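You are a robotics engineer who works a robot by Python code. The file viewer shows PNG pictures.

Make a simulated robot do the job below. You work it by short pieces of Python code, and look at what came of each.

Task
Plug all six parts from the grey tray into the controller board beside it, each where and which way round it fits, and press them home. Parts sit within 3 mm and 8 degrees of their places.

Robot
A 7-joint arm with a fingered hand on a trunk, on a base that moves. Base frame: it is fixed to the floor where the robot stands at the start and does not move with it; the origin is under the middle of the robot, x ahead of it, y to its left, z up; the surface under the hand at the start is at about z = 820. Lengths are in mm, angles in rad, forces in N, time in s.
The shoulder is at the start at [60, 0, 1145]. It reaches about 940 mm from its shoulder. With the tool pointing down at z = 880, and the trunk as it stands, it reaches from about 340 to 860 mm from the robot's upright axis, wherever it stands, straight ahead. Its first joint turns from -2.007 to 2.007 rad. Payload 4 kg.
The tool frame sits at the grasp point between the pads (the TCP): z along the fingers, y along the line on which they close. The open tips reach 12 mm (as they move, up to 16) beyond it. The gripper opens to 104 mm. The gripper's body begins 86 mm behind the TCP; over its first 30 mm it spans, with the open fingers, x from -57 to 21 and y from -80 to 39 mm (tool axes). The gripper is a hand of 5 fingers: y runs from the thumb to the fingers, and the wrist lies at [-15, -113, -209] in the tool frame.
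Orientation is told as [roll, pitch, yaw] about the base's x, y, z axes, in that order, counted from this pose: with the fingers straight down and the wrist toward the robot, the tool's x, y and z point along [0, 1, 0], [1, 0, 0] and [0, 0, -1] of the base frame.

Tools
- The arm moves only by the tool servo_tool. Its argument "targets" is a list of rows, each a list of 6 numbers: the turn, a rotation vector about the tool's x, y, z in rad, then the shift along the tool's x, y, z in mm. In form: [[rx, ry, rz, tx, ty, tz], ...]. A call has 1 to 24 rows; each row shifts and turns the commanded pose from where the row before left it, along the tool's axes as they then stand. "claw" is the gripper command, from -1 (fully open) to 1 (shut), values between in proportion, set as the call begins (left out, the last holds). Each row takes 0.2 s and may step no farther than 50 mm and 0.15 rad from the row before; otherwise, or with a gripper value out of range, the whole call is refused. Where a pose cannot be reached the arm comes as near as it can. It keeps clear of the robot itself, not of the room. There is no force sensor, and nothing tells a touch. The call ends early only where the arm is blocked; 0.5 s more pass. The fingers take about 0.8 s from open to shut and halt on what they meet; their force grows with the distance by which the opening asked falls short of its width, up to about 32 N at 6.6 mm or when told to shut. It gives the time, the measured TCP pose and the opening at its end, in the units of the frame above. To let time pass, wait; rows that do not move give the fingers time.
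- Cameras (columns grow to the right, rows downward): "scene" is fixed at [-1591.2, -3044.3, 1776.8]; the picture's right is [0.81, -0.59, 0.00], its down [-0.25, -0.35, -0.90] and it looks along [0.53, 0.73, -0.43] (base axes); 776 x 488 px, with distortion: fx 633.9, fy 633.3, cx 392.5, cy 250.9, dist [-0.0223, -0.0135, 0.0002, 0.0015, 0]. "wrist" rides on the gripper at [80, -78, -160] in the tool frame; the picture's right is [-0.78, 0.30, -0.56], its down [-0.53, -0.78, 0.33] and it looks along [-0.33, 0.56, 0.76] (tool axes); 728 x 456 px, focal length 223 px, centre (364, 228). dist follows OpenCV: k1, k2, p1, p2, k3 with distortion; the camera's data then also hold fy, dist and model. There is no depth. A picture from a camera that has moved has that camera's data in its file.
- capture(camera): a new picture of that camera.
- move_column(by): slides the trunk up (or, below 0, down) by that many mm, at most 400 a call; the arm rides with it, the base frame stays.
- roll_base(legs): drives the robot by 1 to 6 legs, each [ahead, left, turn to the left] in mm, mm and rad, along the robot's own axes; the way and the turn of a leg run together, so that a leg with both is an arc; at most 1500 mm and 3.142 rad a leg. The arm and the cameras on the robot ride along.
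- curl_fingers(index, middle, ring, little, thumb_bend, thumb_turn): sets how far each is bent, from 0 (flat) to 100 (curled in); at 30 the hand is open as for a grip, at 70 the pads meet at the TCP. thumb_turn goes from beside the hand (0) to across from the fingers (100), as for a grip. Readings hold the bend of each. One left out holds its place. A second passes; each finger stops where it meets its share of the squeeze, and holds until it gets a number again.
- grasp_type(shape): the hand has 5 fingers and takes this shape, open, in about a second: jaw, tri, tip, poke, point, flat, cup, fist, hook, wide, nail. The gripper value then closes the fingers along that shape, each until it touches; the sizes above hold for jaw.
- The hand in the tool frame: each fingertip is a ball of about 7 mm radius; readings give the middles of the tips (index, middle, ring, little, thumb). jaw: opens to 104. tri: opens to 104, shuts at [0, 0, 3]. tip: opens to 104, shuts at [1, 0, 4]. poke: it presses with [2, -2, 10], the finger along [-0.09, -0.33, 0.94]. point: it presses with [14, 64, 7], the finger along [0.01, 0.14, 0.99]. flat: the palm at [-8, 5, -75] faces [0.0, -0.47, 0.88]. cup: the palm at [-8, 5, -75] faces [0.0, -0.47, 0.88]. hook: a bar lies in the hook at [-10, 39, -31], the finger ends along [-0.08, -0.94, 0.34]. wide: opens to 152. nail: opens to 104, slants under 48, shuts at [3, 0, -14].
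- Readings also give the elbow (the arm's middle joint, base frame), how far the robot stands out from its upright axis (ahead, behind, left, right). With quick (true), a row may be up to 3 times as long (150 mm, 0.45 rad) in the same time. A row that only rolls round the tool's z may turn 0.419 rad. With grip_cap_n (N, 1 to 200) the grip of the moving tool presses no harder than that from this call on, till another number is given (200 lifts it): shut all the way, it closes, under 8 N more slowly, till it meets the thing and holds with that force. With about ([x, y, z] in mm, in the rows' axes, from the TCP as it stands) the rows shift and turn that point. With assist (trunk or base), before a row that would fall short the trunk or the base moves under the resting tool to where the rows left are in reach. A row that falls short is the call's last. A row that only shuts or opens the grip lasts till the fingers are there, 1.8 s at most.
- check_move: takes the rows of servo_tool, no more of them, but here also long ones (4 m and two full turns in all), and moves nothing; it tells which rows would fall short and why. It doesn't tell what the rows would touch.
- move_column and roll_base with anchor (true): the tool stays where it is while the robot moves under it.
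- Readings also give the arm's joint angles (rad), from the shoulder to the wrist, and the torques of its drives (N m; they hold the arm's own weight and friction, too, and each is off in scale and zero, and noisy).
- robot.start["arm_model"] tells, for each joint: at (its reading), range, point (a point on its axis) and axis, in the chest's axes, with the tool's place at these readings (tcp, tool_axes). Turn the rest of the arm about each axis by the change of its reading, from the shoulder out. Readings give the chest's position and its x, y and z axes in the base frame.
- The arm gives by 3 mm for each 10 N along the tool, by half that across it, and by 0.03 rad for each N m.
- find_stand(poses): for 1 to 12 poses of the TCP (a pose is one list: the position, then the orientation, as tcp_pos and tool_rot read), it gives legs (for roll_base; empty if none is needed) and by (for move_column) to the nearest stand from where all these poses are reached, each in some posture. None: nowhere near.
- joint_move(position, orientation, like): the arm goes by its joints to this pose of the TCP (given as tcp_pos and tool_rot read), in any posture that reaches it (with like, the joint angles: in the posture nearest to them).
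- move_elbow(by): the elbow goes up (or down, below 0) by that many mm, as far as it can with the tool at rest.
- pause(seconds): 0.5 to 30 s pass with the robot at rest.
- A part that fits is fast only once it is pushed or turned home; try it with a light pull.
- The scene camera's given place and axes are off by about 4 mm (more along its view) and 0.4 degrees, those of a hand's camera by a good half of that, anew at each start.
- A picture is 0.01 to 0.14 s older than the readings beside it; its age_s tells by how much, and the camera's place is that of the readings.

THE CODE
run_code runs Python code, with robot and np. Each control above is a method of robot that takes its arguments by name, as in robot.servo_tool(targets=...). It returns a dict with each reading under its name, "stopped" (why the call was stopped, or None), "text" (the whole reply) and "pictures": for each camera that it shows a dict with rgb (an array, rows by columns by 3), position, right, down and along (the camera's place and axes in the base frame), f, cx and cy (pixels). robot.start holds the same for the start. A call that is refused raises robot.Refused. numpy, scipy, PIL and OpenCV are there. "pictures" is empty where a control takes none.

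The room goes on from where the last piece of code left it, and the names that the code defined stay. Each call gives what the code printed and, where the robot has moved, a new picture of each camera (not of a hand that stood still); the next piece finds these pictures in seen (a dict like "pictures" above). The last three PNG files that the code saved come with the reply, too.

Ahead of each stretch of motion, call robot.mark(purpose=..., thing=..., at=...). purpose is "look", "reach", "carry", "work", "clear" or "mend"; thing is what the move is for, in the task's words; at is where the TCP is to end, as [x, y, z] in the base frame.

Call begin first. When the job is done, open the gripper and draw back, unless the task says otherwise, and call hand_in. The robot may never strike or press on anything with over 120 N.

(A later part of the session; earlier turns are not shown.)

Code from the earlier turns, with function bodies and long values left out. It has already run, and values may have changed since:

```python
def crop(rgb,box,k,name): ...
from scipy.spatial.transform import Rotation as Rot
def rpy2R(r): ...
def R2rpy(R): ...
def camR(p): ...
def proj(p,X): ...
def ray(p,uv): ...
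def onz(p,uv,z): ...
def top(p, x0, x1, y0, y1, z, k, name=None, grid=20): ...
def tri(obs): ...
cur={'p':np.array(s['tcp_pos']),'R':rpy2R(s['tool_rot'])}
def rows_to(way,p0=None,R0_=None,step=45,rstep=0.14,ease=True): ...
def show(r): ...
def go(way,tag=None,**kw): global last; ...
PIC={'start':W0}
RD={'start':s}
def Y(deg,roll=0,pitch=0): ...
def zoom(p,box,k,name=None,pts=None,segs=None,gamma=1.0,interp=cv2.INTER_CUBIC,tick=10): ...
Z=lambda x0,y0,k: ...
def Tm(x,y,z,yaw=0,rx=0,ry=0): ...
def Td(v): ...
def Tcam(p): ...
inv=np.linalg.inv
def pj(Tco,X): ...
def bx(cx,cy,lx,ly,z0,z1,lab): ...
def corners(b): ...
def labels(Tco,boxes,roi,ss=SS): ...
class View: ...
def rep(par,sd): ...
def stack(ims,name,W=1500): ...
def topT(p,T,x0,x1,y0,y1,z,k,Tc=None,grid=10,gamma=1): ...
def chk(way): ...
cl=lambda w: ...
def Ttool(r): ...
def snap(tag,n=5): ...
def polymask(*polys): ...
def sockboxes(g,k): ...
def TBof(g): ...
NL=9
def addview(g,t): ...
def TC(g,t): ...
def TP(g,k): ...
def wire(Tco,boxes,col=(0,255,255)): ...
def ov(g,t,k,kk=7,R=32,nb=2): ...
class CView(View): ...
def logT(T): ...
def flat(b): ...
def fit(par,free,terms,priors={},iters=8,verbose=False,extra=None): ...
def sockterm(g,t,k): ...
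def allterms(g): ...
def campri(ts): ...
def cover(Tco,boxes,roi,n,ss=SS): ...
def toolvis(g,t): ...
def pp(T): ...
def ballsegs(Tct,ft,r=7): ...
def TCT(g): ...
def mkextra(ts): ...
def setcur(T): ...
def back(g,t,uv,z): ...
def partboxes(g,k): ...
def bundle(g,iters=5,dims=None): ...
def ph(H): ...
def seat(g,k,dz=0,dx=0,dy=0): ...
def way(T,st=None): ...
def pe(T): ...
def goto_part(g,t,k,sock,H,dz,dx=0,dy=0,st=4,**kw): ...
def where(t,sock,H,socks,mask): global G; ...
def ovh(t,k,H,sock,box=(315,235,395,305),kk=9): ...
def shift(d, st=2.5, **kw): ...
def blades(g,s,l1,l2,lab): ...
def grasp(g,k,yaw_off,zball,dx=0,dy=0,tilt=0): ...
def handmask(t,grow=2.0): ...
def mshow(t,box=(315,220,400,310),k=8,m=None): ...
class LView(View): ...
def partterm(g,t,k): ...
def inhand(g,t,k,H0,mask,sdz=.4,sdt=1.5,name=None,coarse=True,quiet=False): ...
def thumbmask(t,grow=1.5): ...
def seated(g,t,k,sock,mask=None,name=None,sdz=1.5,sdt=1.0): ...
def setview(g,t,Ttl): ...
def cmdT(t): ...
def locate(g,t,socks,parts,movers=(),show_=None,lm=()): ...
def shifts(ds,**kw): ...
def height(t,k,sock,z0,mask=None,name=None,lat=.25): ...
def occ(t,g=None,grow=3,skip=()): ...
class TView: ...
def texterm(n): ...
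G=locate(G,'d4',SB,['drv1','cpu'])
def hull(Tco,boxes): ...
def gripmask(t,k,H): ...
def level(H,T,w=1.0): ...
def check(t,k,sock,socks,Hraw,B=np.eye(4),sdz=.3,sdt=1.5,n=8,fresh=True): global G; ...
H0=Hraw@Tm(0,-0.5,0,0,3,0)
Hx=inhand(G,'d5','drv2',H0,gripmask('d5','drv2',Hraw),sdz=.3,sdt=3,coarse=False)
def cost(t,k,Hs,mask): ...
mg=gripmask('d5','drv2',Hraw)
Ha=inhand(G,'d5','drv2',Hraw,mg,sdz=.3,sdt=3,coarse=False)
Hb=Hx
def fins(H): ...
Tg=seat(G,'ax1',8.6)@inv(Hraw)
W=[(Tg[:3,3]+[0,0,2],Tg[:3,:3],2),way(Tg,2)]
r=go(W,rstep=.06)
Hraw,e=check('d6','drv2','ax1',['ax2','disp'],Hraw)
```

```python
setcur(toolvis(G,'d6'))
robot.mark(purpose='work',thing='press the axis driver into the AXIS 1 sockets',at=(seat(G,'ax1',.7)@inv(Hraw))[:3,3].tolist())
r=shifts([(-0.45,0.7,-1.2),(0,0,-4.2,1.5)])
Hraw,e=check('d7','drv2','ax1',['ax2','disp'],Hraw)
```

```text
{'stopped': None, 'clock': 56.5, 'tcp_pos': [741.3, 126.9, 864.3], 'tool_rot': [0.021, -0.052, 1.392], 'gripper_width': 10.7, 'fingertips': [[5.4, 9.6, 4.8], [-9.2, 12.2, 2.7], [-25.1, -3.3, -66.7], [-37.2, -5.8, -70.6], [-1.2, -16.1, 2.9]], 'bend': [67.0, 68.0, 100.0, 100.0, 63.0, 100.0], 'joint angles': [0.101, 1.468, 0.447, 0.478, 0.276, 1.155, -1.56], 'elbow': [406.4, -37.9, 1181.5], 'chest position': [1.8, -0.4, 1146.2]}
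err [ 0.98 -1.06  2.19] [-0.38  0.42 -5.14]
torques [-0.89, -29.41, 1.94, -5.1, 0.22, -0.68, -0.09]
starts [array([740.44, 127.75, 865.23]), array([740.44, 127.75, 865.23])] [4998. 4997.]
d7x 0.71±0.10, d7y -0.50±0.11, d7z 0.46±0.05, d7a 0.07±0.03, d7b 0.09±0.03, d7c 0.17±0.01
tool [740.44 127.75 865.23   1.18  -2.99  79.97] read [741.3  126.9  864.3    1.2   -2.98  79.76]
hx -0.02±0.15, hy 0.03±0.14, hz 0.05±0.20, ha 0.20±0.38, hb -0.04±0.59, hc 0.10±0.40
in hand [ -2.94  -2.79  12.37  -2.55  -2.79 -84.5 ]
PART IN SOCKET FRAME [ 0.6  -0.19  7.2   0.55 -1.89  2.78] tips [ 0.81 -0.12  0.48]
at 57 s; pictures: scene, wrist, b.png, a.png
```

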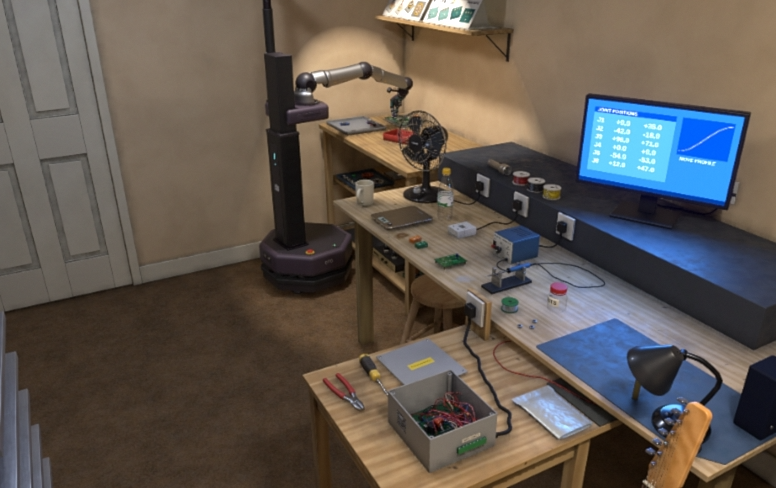

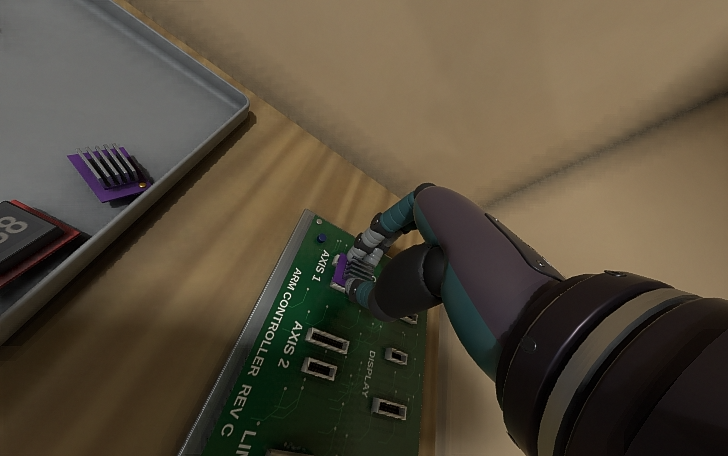

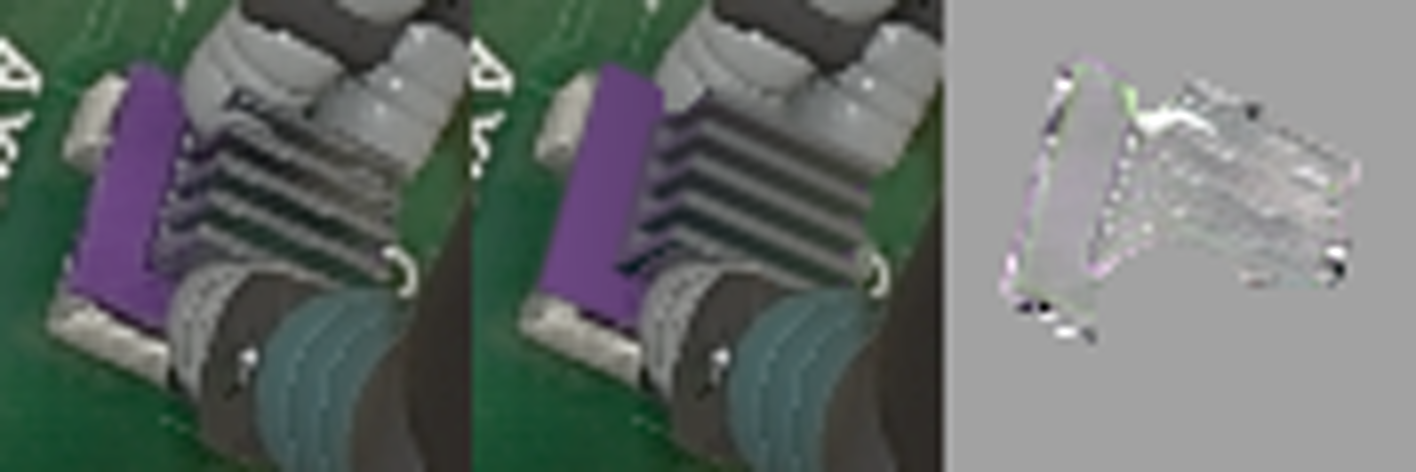

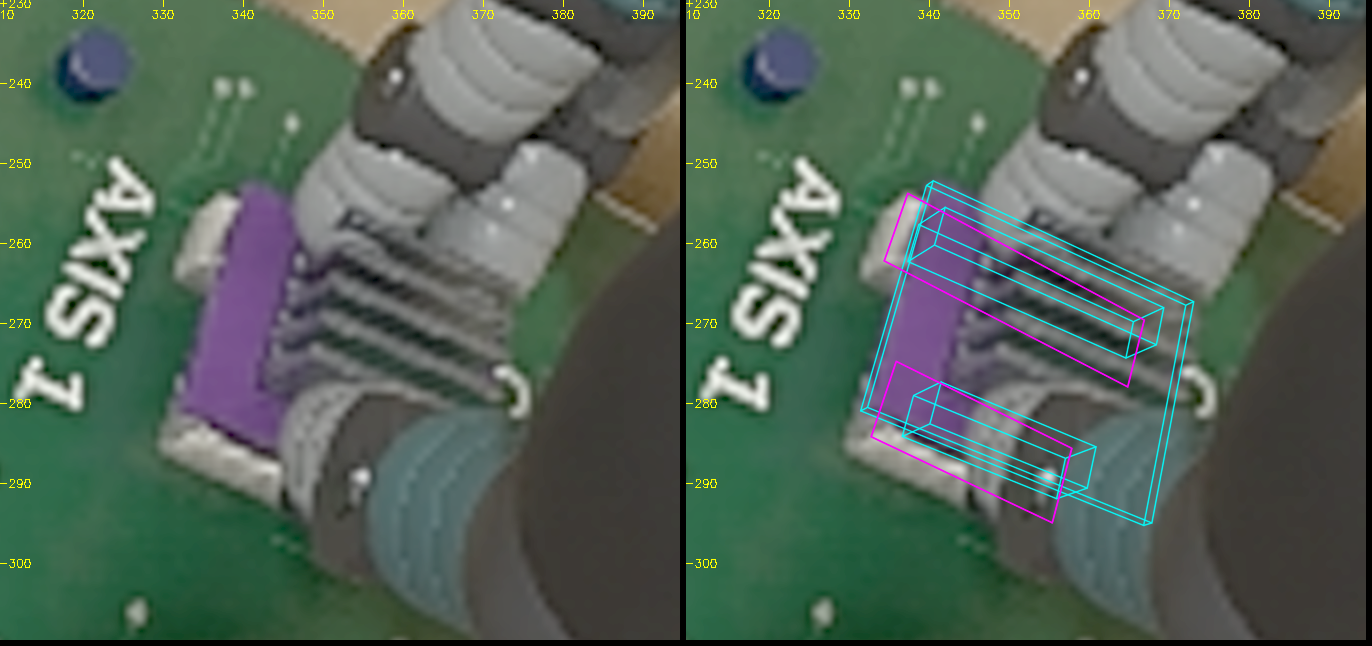

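```python
def nudge(t,sock,H,moves,**kw):
    """moves: (dx,dy,dz,drx,dry,drz[,step]) of the part about its pin tips, in board axes, one after the other"""
    T=np.eye(4); T[:3,3]=cur['p']; T[:3,:3]=cur['R']; RB=TBof(G)[:3,:3]; W=[]
    for m in moves:
        c=(T@H@[0,0,-G['bh'],1])[:3]; Rw=Rot.from_rotvec(RB@np.radians(m[3:6])).as_matrix()
        T=T.copy(); T[:3,3]=c+Rw@(T[:3,3]-c)+RB@np.array(m[:3],float); T[:3,:3]=Rw@T[:3,:3]; W.append(way(T,m[6] if len(m)>6 else 2))
    r=go(W,rstep=.03,**kw); print('torques',r['joint torques']); return r
r=nudge('d7','ax1',Hraw,[(0,0,3.2,0,0,0),(-0.8,0,0,0,1.0,-2.4),(0,0,-1.6,0,0,0)])
Hraw,e=check('d8','drv2','ax1',['ax2','disp'],Hraw)
```

```text
{'stopped': None, 'clock': 57.9, 'tcp_pos': [741.5, 126.7, 864.6], 'tool_rot': [0.036, -0.056, 1.36], 'gripper_width': 10.8, 'fingertips': [[5.4, 9.6, 4.8], [-9.2, 12.2, 2.7], [-25.1, -3.3, -66.7], [-37.2, -5.8, -70.6], [-1.2, -16.1, 2.9]], 'bend': [67.0, 68.0, 100.0, 100.0, 63.0, 100.0], 'joint angles': [0.108, 1.461, 0.447, 0.494, 0.283, 1.138, -1.531], 'elbow': [405.2, -35.2, 1185.3], 'chest position': [2.3, -0.3, 1146.1]}
err [ 1.53 -1.41  0.84] [ 4.15 -3.04  5.53]
torques [-0.37, -32.94, 2.36, -5.89, 0.44, -0.31, 0.02]
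starts [array([740.61, 127.58, 865.55]), array([740.61, 127.58, 865.55])] [5298. 5297.]
d8x 0.35±0.10, d8y -0.23±0.11, d8z -0.43±0.05, d8a 0.10±0.03, d8b 0.00±0.03, d8c 0.16±0.01
tool [740.61 127.58 865.55   2.15  -3.17  77.93] read [741.5  126.7  864.6    2.06  -3.21  77.92]
hx -0.04±0.15, hy -0.01±0.14, hz 0.06±0.20, ha 0.03±0.38, hb 0.16±0.62, hc 0.04±0.38
in hand [ -3.05  -2.82  12.25  -2.56  -2.36 -83.58]
PART IN SOCKET FRAME [ 0.61 -0.42  7.57  0.83 -0.58  1.73] tips [ 0.67 -0.32  0.85]
at 58 s; pictures: scene, wrist, b.png, a.png
```

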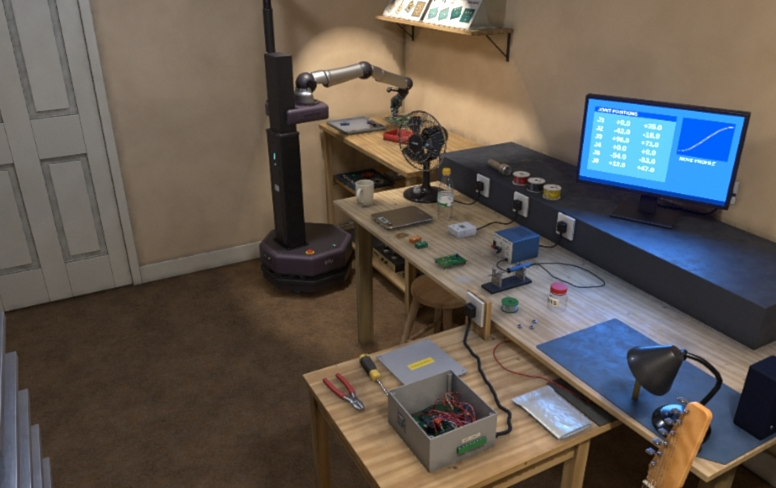

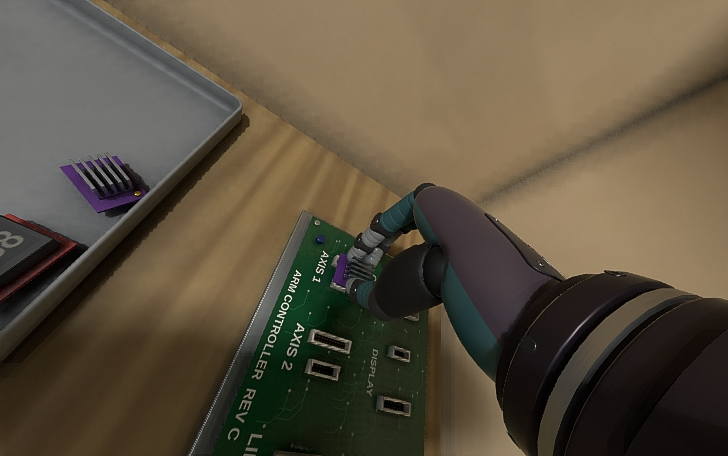

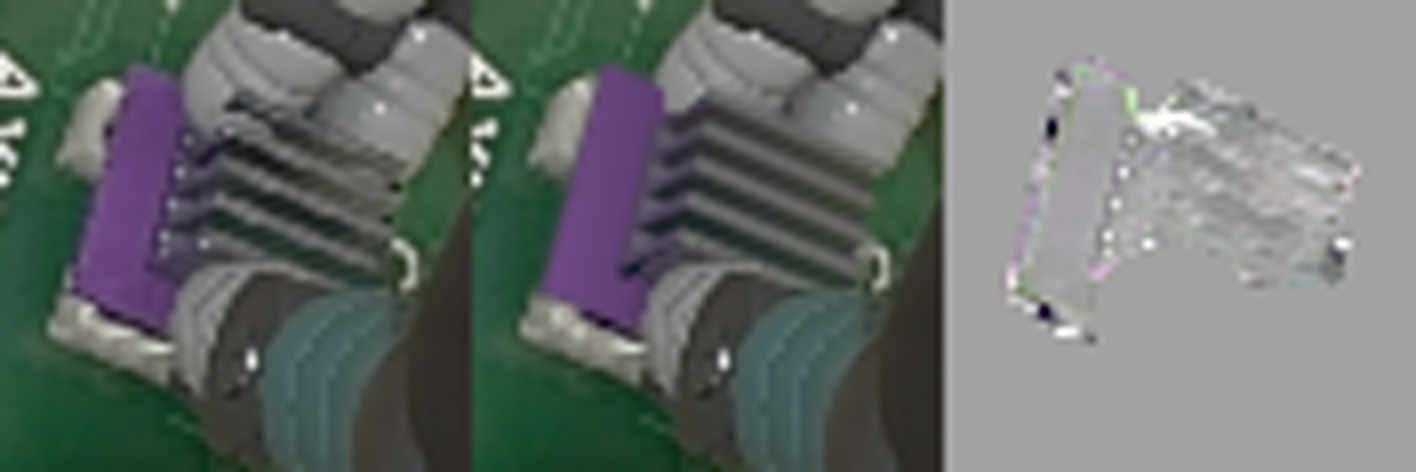

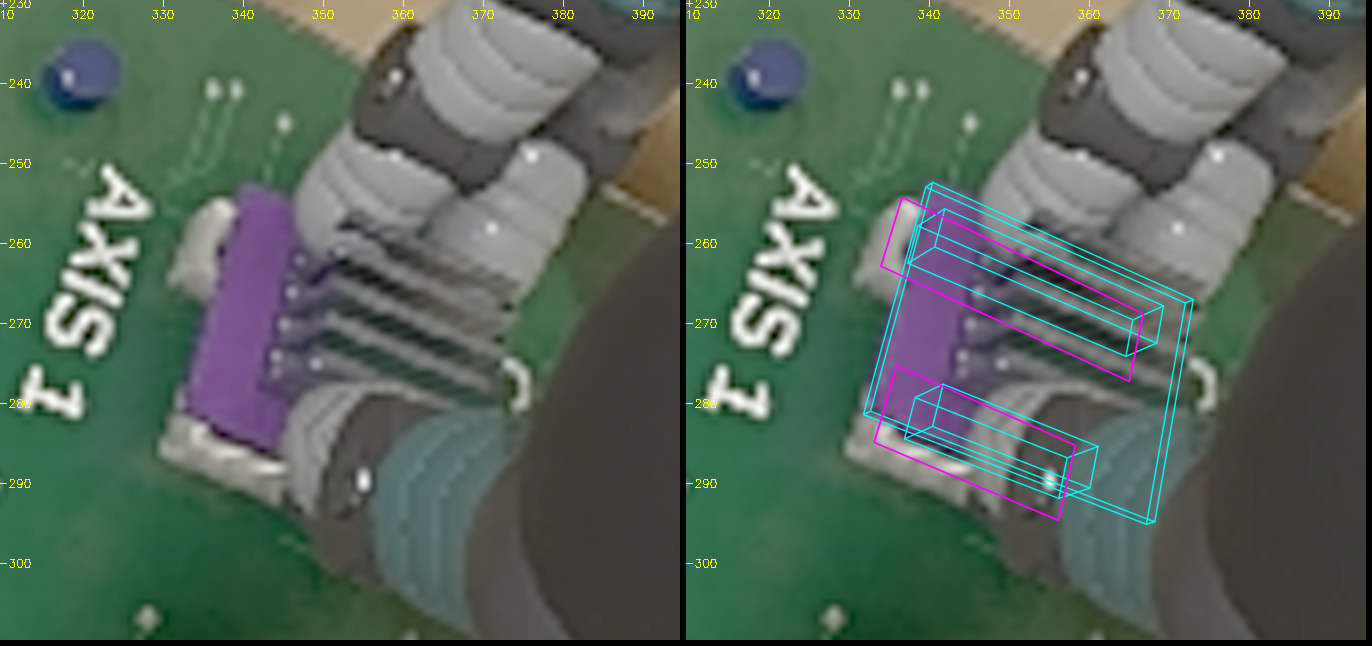

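```python
r=nudge('d8','ax1',Hraw,[(0,0,2.8,0,0,0),(-0.5,-0.3,0,0,0,-2.0)])
Hraw,e=check('d9','drv2','ax1',['ax2','disp'],Hraw)
```

```text
{'stopped': None, 'clock': 59.0, 'tcp_pos': [739.9, 126.5, 867.3], 'tool_rot': [0.039, -0.053, 1.323], 'gripper_width': 10.7, 'fingertips': [[5.4, 9.6, 4.8], [-9.2, 12.2, 2.7], [-25.1, -3.3, -66.7], [-37.2, -5.8, -70.6], [-3.1, -16.1, 3.0]], 'bend': [67.0, 68.0, 100.0, 100.0, 63.0, 100.0], 'joint angles': [0.117, 1.433, 0.445, 0.55, 0.288, 1.091, -1.508], 'elbow': [400.5, -42.1, 1194.6], 'chest position': [3.5, 0.4, 1146.0]}
err [ 0.37 -1.45  0.74] [1.88 0.46 3.59]
torques [0.57, -34.77, 2.53, -5.61, 0.64, -0.14, 0.05]
starts [array([740.28, 127.71, 866.83]), array([740.28, 127.71, 866.83])] [5414. 5413.]
d9x 0.07±0.10, d9y -0.40±0.12, d9z 1.35±0.05, d9a 0.13±0.03, d9b 0.06±0.03, d9c 0.19±0.01
tool [740.28 127.71 866.83   2.2   -3.02  75.93] read [739.9  126.5  867.3    2.23  -3.04  75.8 ]
hx 0.02±0.17, hy -0.03±0.15, hz 0.06±0.20, ha 0.01±0.42, hb -0.26±0.68, hc -0.10±0.44
in hand [ -3.25  -2.98  12.11  -2.65  -2.81 -83.29]
PART IN SOCKET FRAME [ 0.34 -0.64  8.98  0.61 -0.98 -0.  ] tips [ 0.46 -0.57  2.27]
at 59 s; pictures: scene, wrist, b.png, a.png
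```

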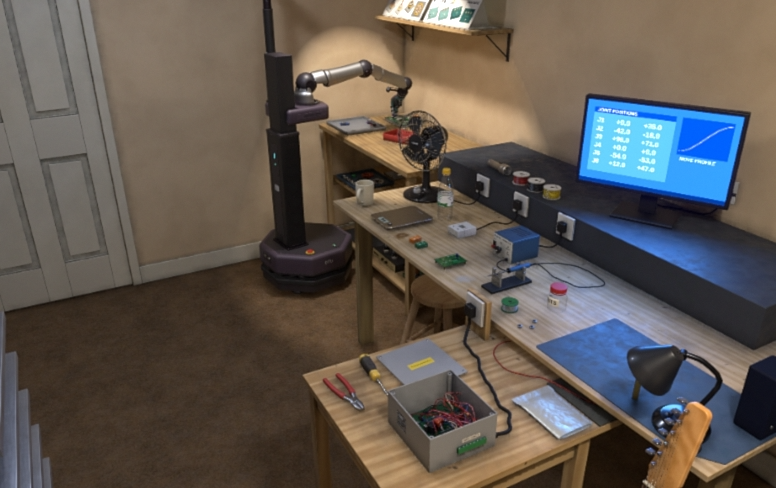

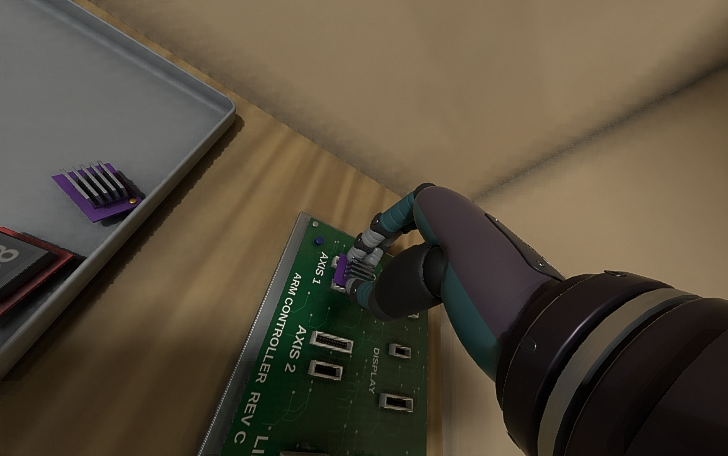

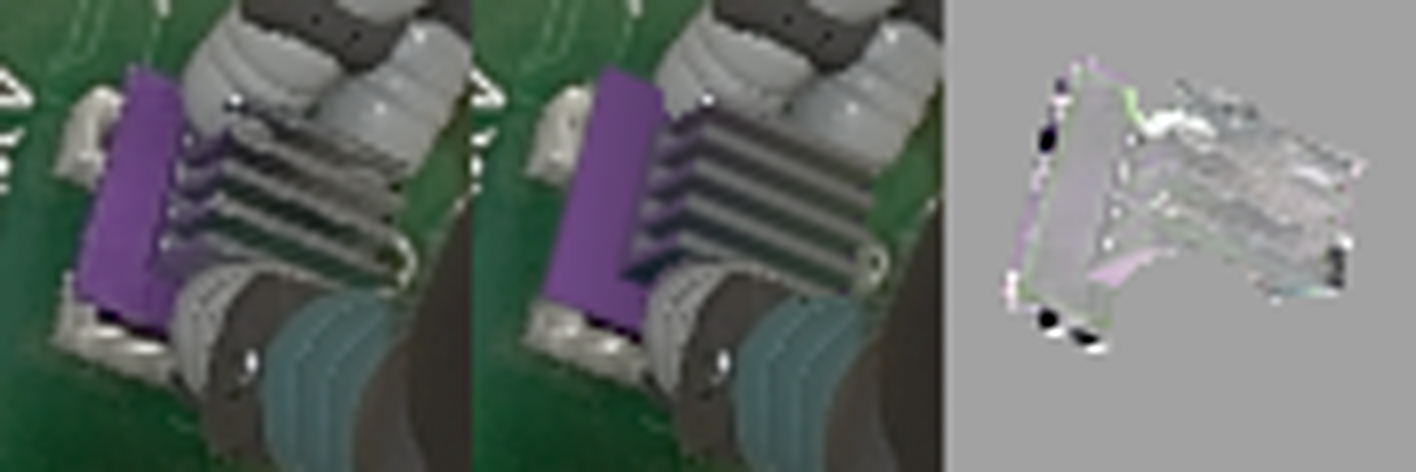

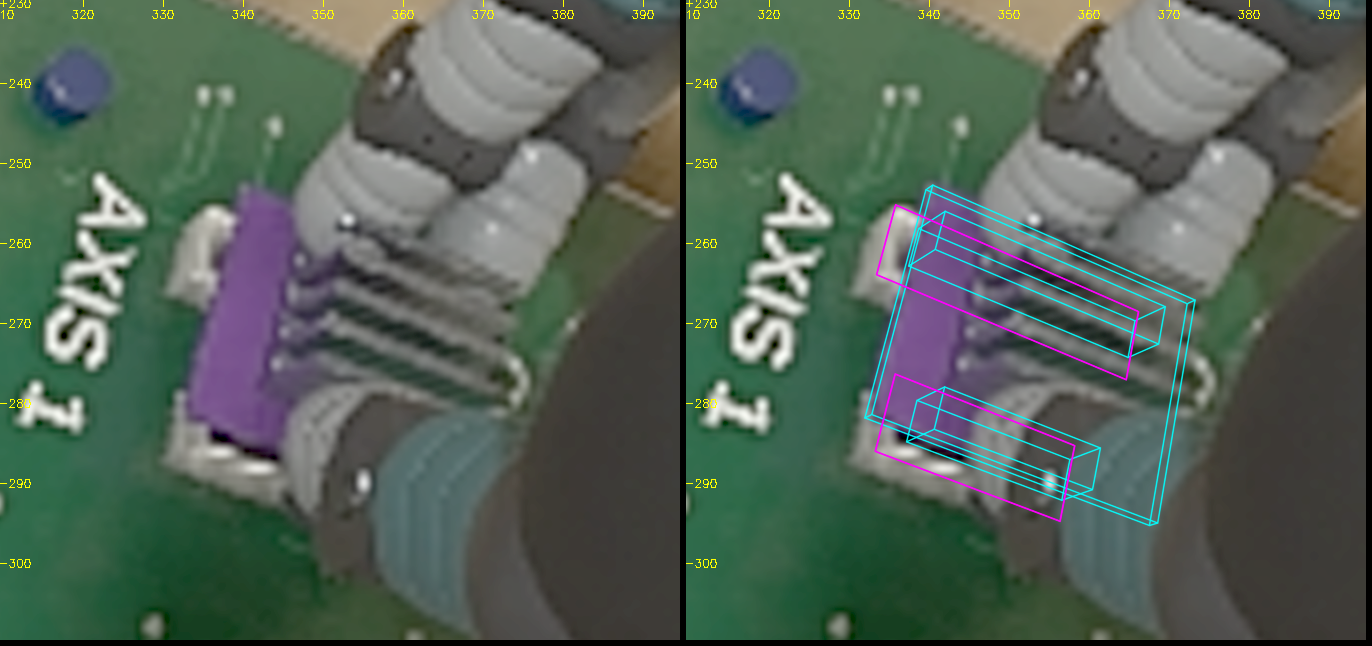

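```python
r=nudge('d9','ax1',Hraw,[(-0.9,0.3,0,0,0,-0.2),(0,0,0,0,0,0),(0,0,-3.8,0,0,0,1.3)])
Hraw,e=check('d10','drv2','ax1',['ax2','disp'],Hraw)
```

```text
{'stopped': None, 'clock': 60.2, 'tcp_pos': [739.1, 127.1, 865.9], 'tool_rot': [0.038, -0.054, 1.322], 'gripper_width': 10.6, 'fingertips': [[8.3, 8.9, 4.6], [-10.0, 13.6, 2.8], [-25.1, -3.3, -66.7], [-37.2, -5.8, -70.6], [-1.8, -15.1, 2.7]], 'bend': [67.0, 67.0, 100.0, 100.0, 63.0, 100.0], 'joint angles': [0.119, 1.435, 0.445, 0.555, 0.288, 1.084, -1.511], 'elbow': [403.5, -41.9, 1193.0], 'chest position': [3.0, 0.1, 1146.1]}
err [ 0.42 -1.27  3.14] [ 2.6  -0.76  6.03]
torques [-1.15, -29.61, 2.21, -4.78, 0.33, -0.06, -0.02]
starts [array([739.52, 127.92, 865.13]), array([739.51, 127.91, 865.13])] [5498. 5505.]
d10x 0.38±0.10, d10y -1.21±0.12, d10z 0.10±0.05, d10a 0.09±0.03, d10b 0.09±0.03, d10c 0.19±0.01
tool [739.52 127.92 865.13   2.16  -3.01  75.84] read [739.1  127.1  865.9    2.18  -3.09  75.75]
hx -0.13±0.16, hy -0.02±0.15, hz 0.00±0.20, ha -0.06±0.43, hb 0.85±0.63, hc 0.20±0.42
in hand [ -2.61  -2.78  12.14  -3.08  -0.62 -81.91]
PART IN SOCKET FRAME [-1.05 -0.26  7.29  0.21  1.08  1.41] tips [-1.18 -0.24  0.57]
at 60 s; pictures: scene, wrist, b.png, a.png
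```

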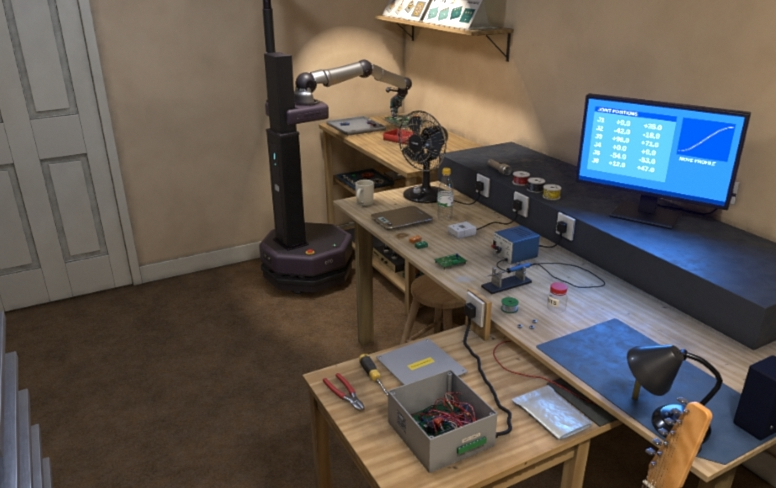

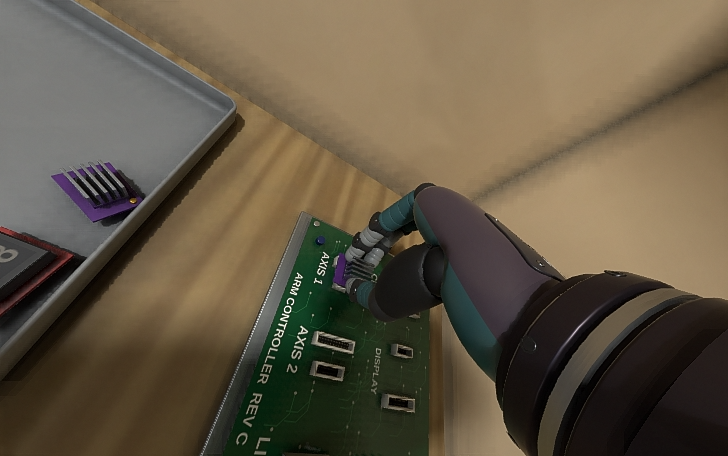

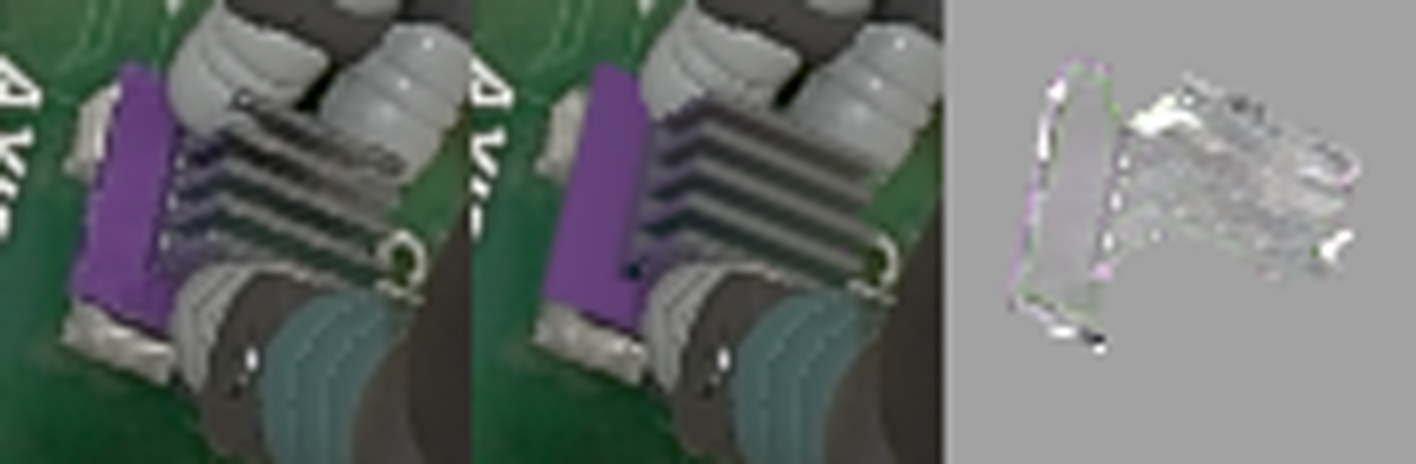

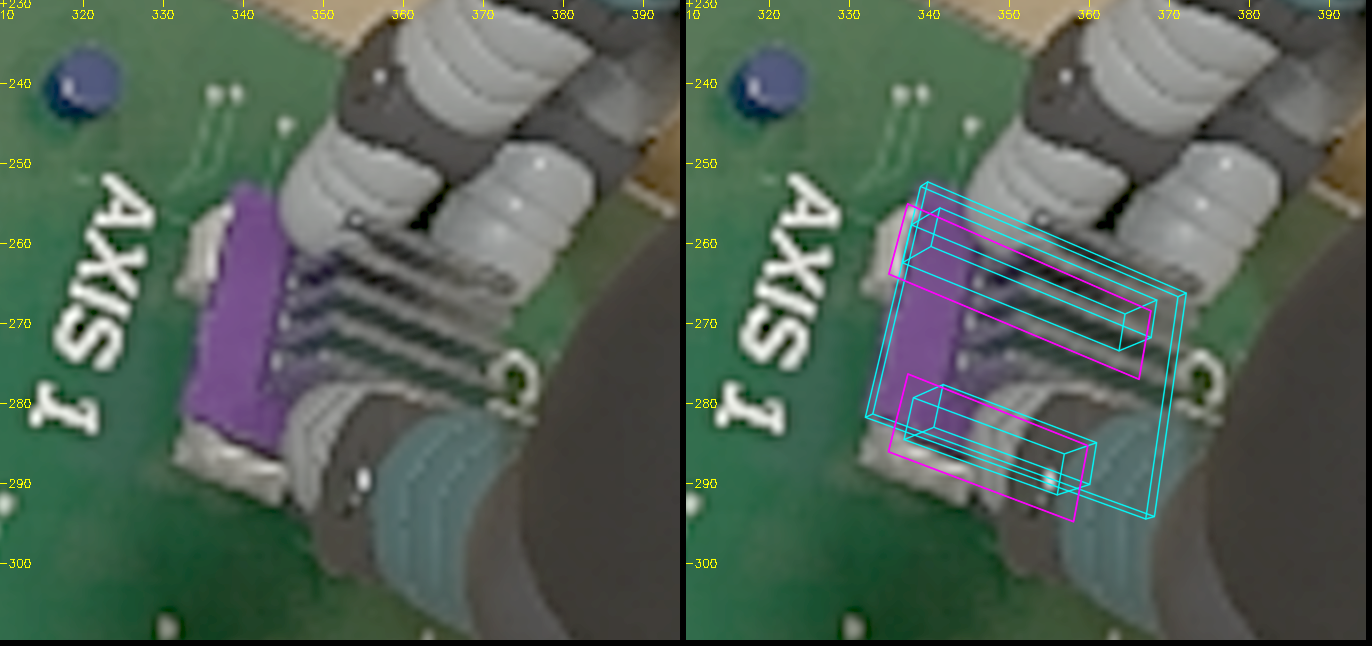

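```python
r=nudge('d10','ax1',Hraw,[(0,0,0.9,0,0,-1.4),(1.5,0.1,0,0,0,0,0.4)])
Hraw,e=check('d11','drv2','ax1',['ax2','disp'],Hraw)
```

```text
{'stopped': None, 'clock': 61.5, 'tcp_pos': [741.6, 127.0, 864.9], 'tool_rot': [0.038, -0.053, 1.295], 'gripper_width': 10.2, 'fingertips': [[9.2, 9.1, 4.9], [-8.6, 13.0, 3.2], [-25.1, -3.3, -66.7], [-37.2, -5.8, -70.6], [-1.2, -16.5, 3.0]], 'bend': [67.0, 66.0, 100.0, 100.0, 63.0, 100.0], 'joint angles': [0.12, 1.428, 0.443, 0.571, 0.291, 1.059, -1.494], 'elbow': [405.1, -40.7, 1196.7], 'chest position': [3.0, 0.0, 1146.0]}
err [ 1.35 -1.31  1.24] [ 1.61 -0.55  3.47]
torques [-1.81, -31.3, 2.76, -5.34, 0.66, -0.48, 0.02]
starts [array([741.15, 127.58, 864.9 ]), array([741.16, 127.58, 864.9 ])] [5602. 5603.]
d11x -0.06±0.10, d11y -0.74±0.12, d11z 0.60±0.05, d11a 0.12±0.03, d11b -0.02±0.03, d11c 0.14±0.01
tool [741.15 127.58 864.9    2.13  -3.04  74.33] read [741.6  127.   864.9    2.18  -3.04  74.2 ]
hx -0.02±0.16, hy -0.03±0.15, hz 0.02±0.20, ha -0.06±0.41, hb 0.05±0.62, hc -0.04±0.42
in hand [ -1.27  -2.83  12.12  -3.5   -0.35 -82.01]
PART IN SOCKET FRAME [-0.77 -0.29  7.13 -0.19  1.34 -0.2 ] tips [-0.92 -0.31  0.41]
at 62 s; pictures: scene, wrist, b.png, a.png
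```

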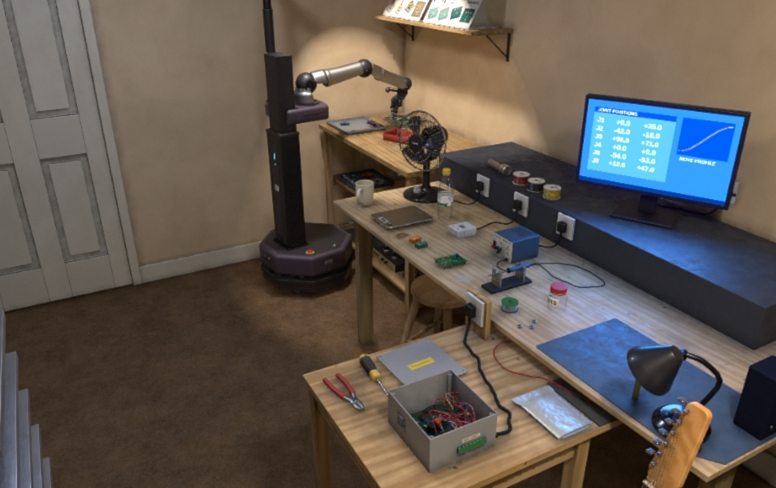

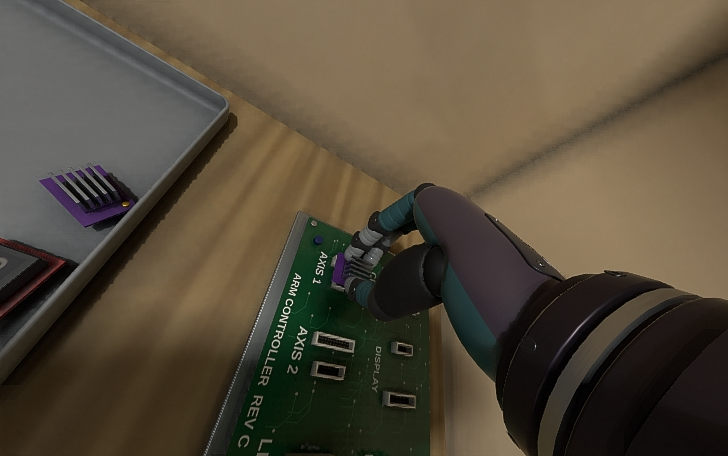

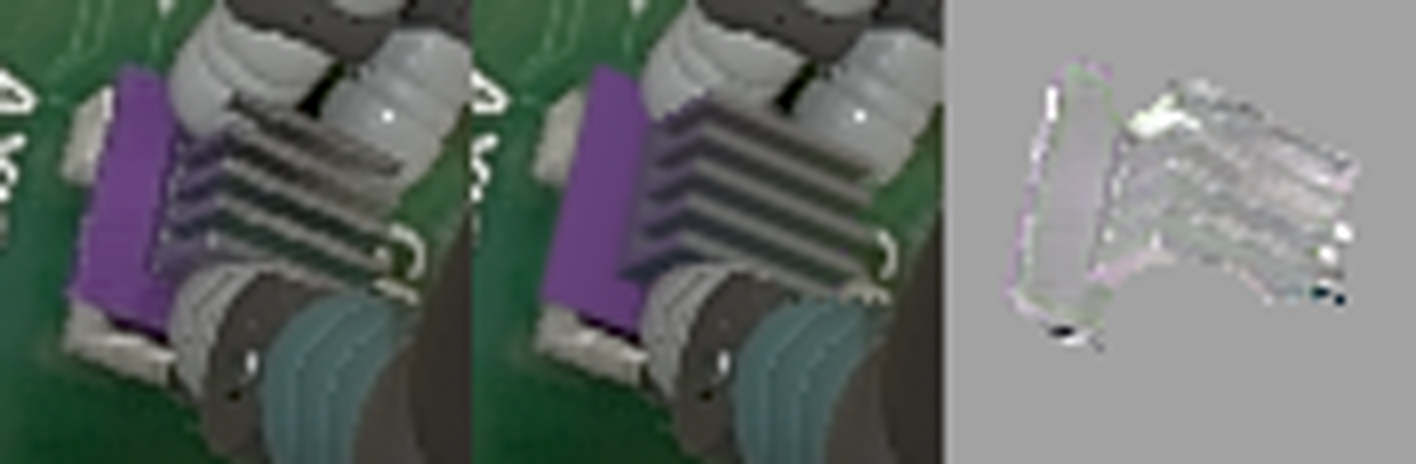

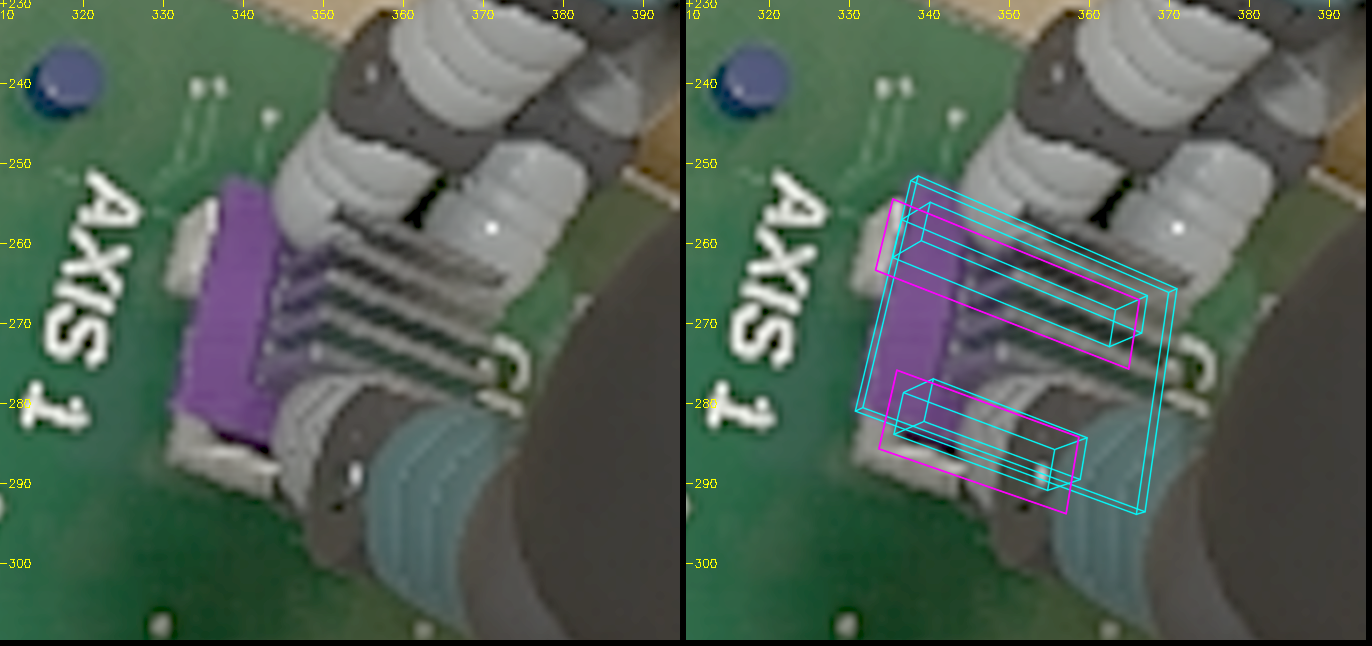

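```python
r=nudge('d11','ax1',Hraw,[(0.3,0.1,0.3,0,0,0),(1.2,0.2,0,0,0,0,0.4)])
Hraw,e=check('d12','drv2','ax1',['ax2','disp'],Hraw)
```

```text
{'stopped': None, 'clock': 62.6, 'tcp_pos': [741.9, 127.1, 864.9], 'tool_rot': [0.038, -0.052, 1.294], 'gripper_width': 10.2, 'fingertips': [[9.2, 9.1, 4.9], [-8.6, 13.0, 3.2], [-25.1, -3.3, -66.7], [-37.2, -5.8, -70.6], [-1.2, -16.5, 3.0]], 'bend': [67.0, 67.0, 100.0, 100.0, 63.0, 100.0], 'joint angles': [0.119, 1.429, 0.442, 0.564, 0.29, 1.063, -1.491], 'elbow': [405.8, -43.3, 1193.2], 'chest position': [3.0, 0.0, 1145.9]}
err [ 0.13 -1.32  0.94] [ 0.65 -0.28  2.47]
torques [-1.92, -32.43, 3.27, -5.76, 0.87, -0.52, 0.0]
starts [array([741.5 , 127.64, 864.9 ]), array([741.5 , 127.64, 864.9 ])] [5411. 5412.]
d12x 0.14±0.10, d12y -0.69±0.12, d12z 0.59±0.05, d12a 0.10±0.03, d12b 0.01±0.03, d12c 0.13±0.01
tool [741.5  127.64 864.9    2.22  -2.92  74.35] read [741.9  127.1  864.9    2.18  -2.98  74.14]
hx -0.04±0.15, hy -0.05±0.15, hz 0.03±0.20, ha -0.11±0.41, hb 0.17±0.57, hc -0.06±0.39
in hand [ -0.99  -3.14  12.04  -3.99   0.28 -82.7 ]
PART IN SOCKET FRAME [-0.77 -0.48  7.21 -0.8   2.11 -0.82] tips [-1.02 -0.57  0.5 ]
at 63 s; pictures: scene, wrist, b.png, a.png
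```

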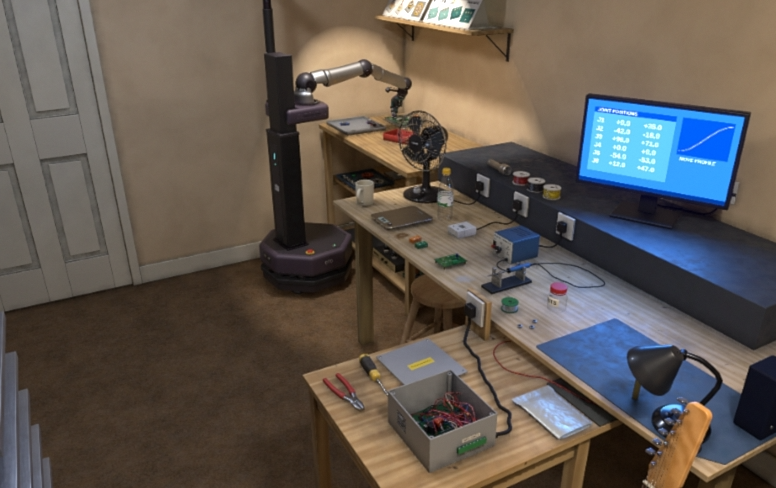

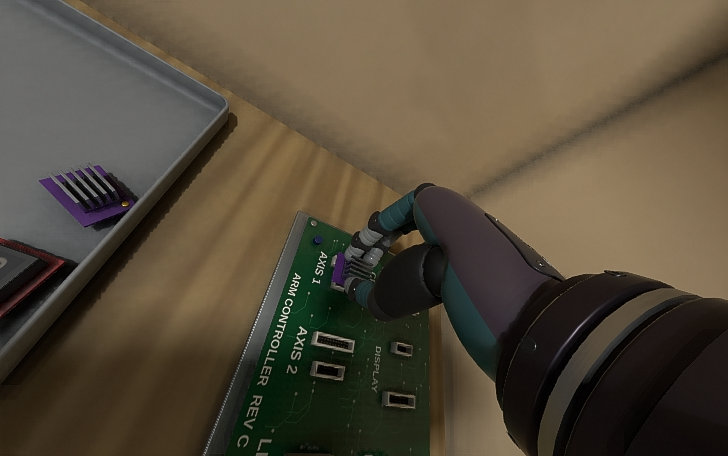

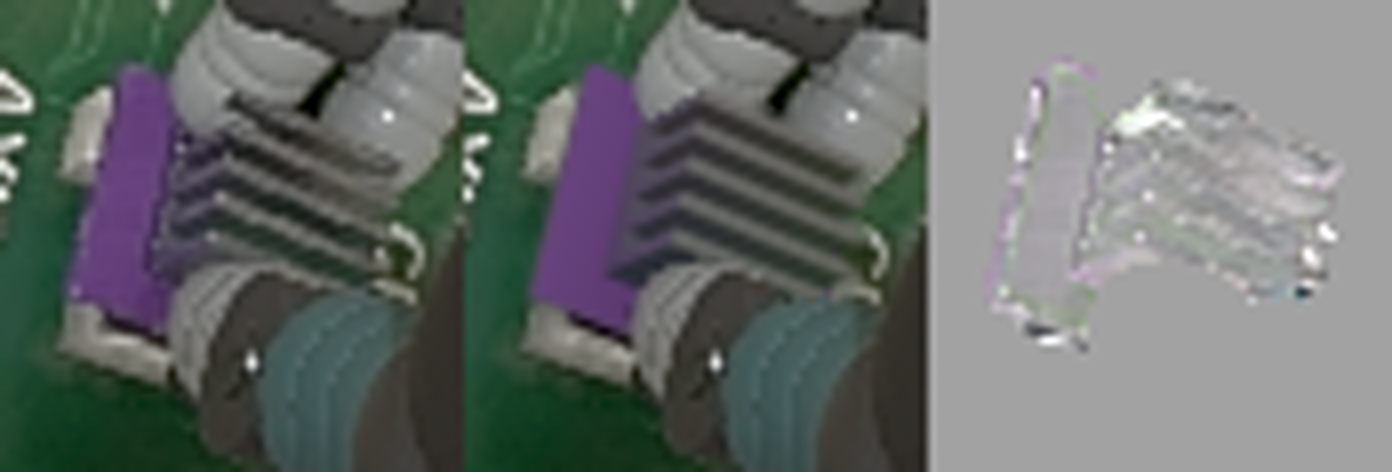

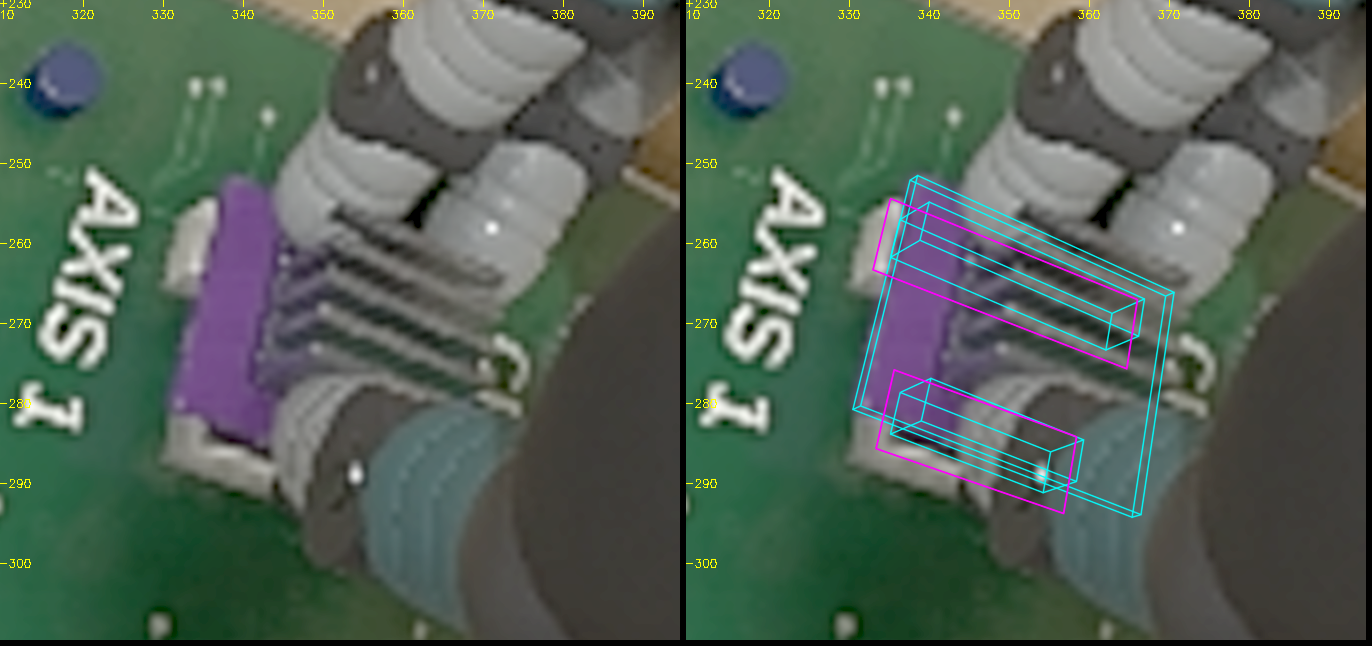

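```python
r=nudge('d12','ax1',Hraw,[(0.3,0.1,1.0,0,0,0.4,0.35)])
Hraw,e=check('d13','drv2','ax1',['ax2','disp'],Hraw); print(cur['p'])
```

```text
{'stopped': None, 'clock': 63.3, 'tcp_pos': [742.0, 127.1, 864.9], 'tool_rot': [0.038, -0.052, 1.294], 'gripper_width': 10.2, 'fingertips': [[9.2, 9.1, 4.9], [-8.6, 13.0, 3.2], [-25.1, -3.3, -66.7], [-37.2, -5.8, -70.6], [-1.2, -16.5, 3.0]], 'bend': [67.0, 67.0, 100.0, 100.0, 63.0, 100.0], 'joint angles': [0.117, 1.431, 0.442, 0.562, 0.29, 1.065, -1.491], 'elbow': [405.8, -43.3, 1193.2], 'chest position': [3.0, -0.1, 1146.0]}
err [-0.07 -1.38 -0.06] [ 0.65 -0.28 -4.52]
torques [-1.82, -32.54, 3.43, -5.61, 0.95, -0.61, -0.02]
starts [array([741.61, 127.65, 864.92]), array([741.61, 127.65, 864.92])] [5275. 5274.]
d13x 0.70±0.10, d13y -0.39±0.12, d13z 0.03±0.05, d13a 0.07±0.03, d13b -0.01±0.03, d13c 0.11±0.01
tool [741.61 127.65 864.92   2.23  -2.92  74.36] read [742.   127.1  864.9    2.18  -2.98  74.14]
hx -0.03±0.16, hy -0.03±0.15, hz 0.02±0.20, ha -0.05±0.41, hb 0.05±0.59, hc -0.06±0.39
in hand [ -0.86  -3.23  11.98  -4.12   0.48 -82.8 ]
PART IN SOCKET FRAME [-0.81 -0.54  7.29 -0.94  2.33 -0.9 ] tips [-1.08 -0.64  0.57]
[742.07 128.48 864.96]
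at 63 s; pictures: scene, wrist, b.png, a.png
```

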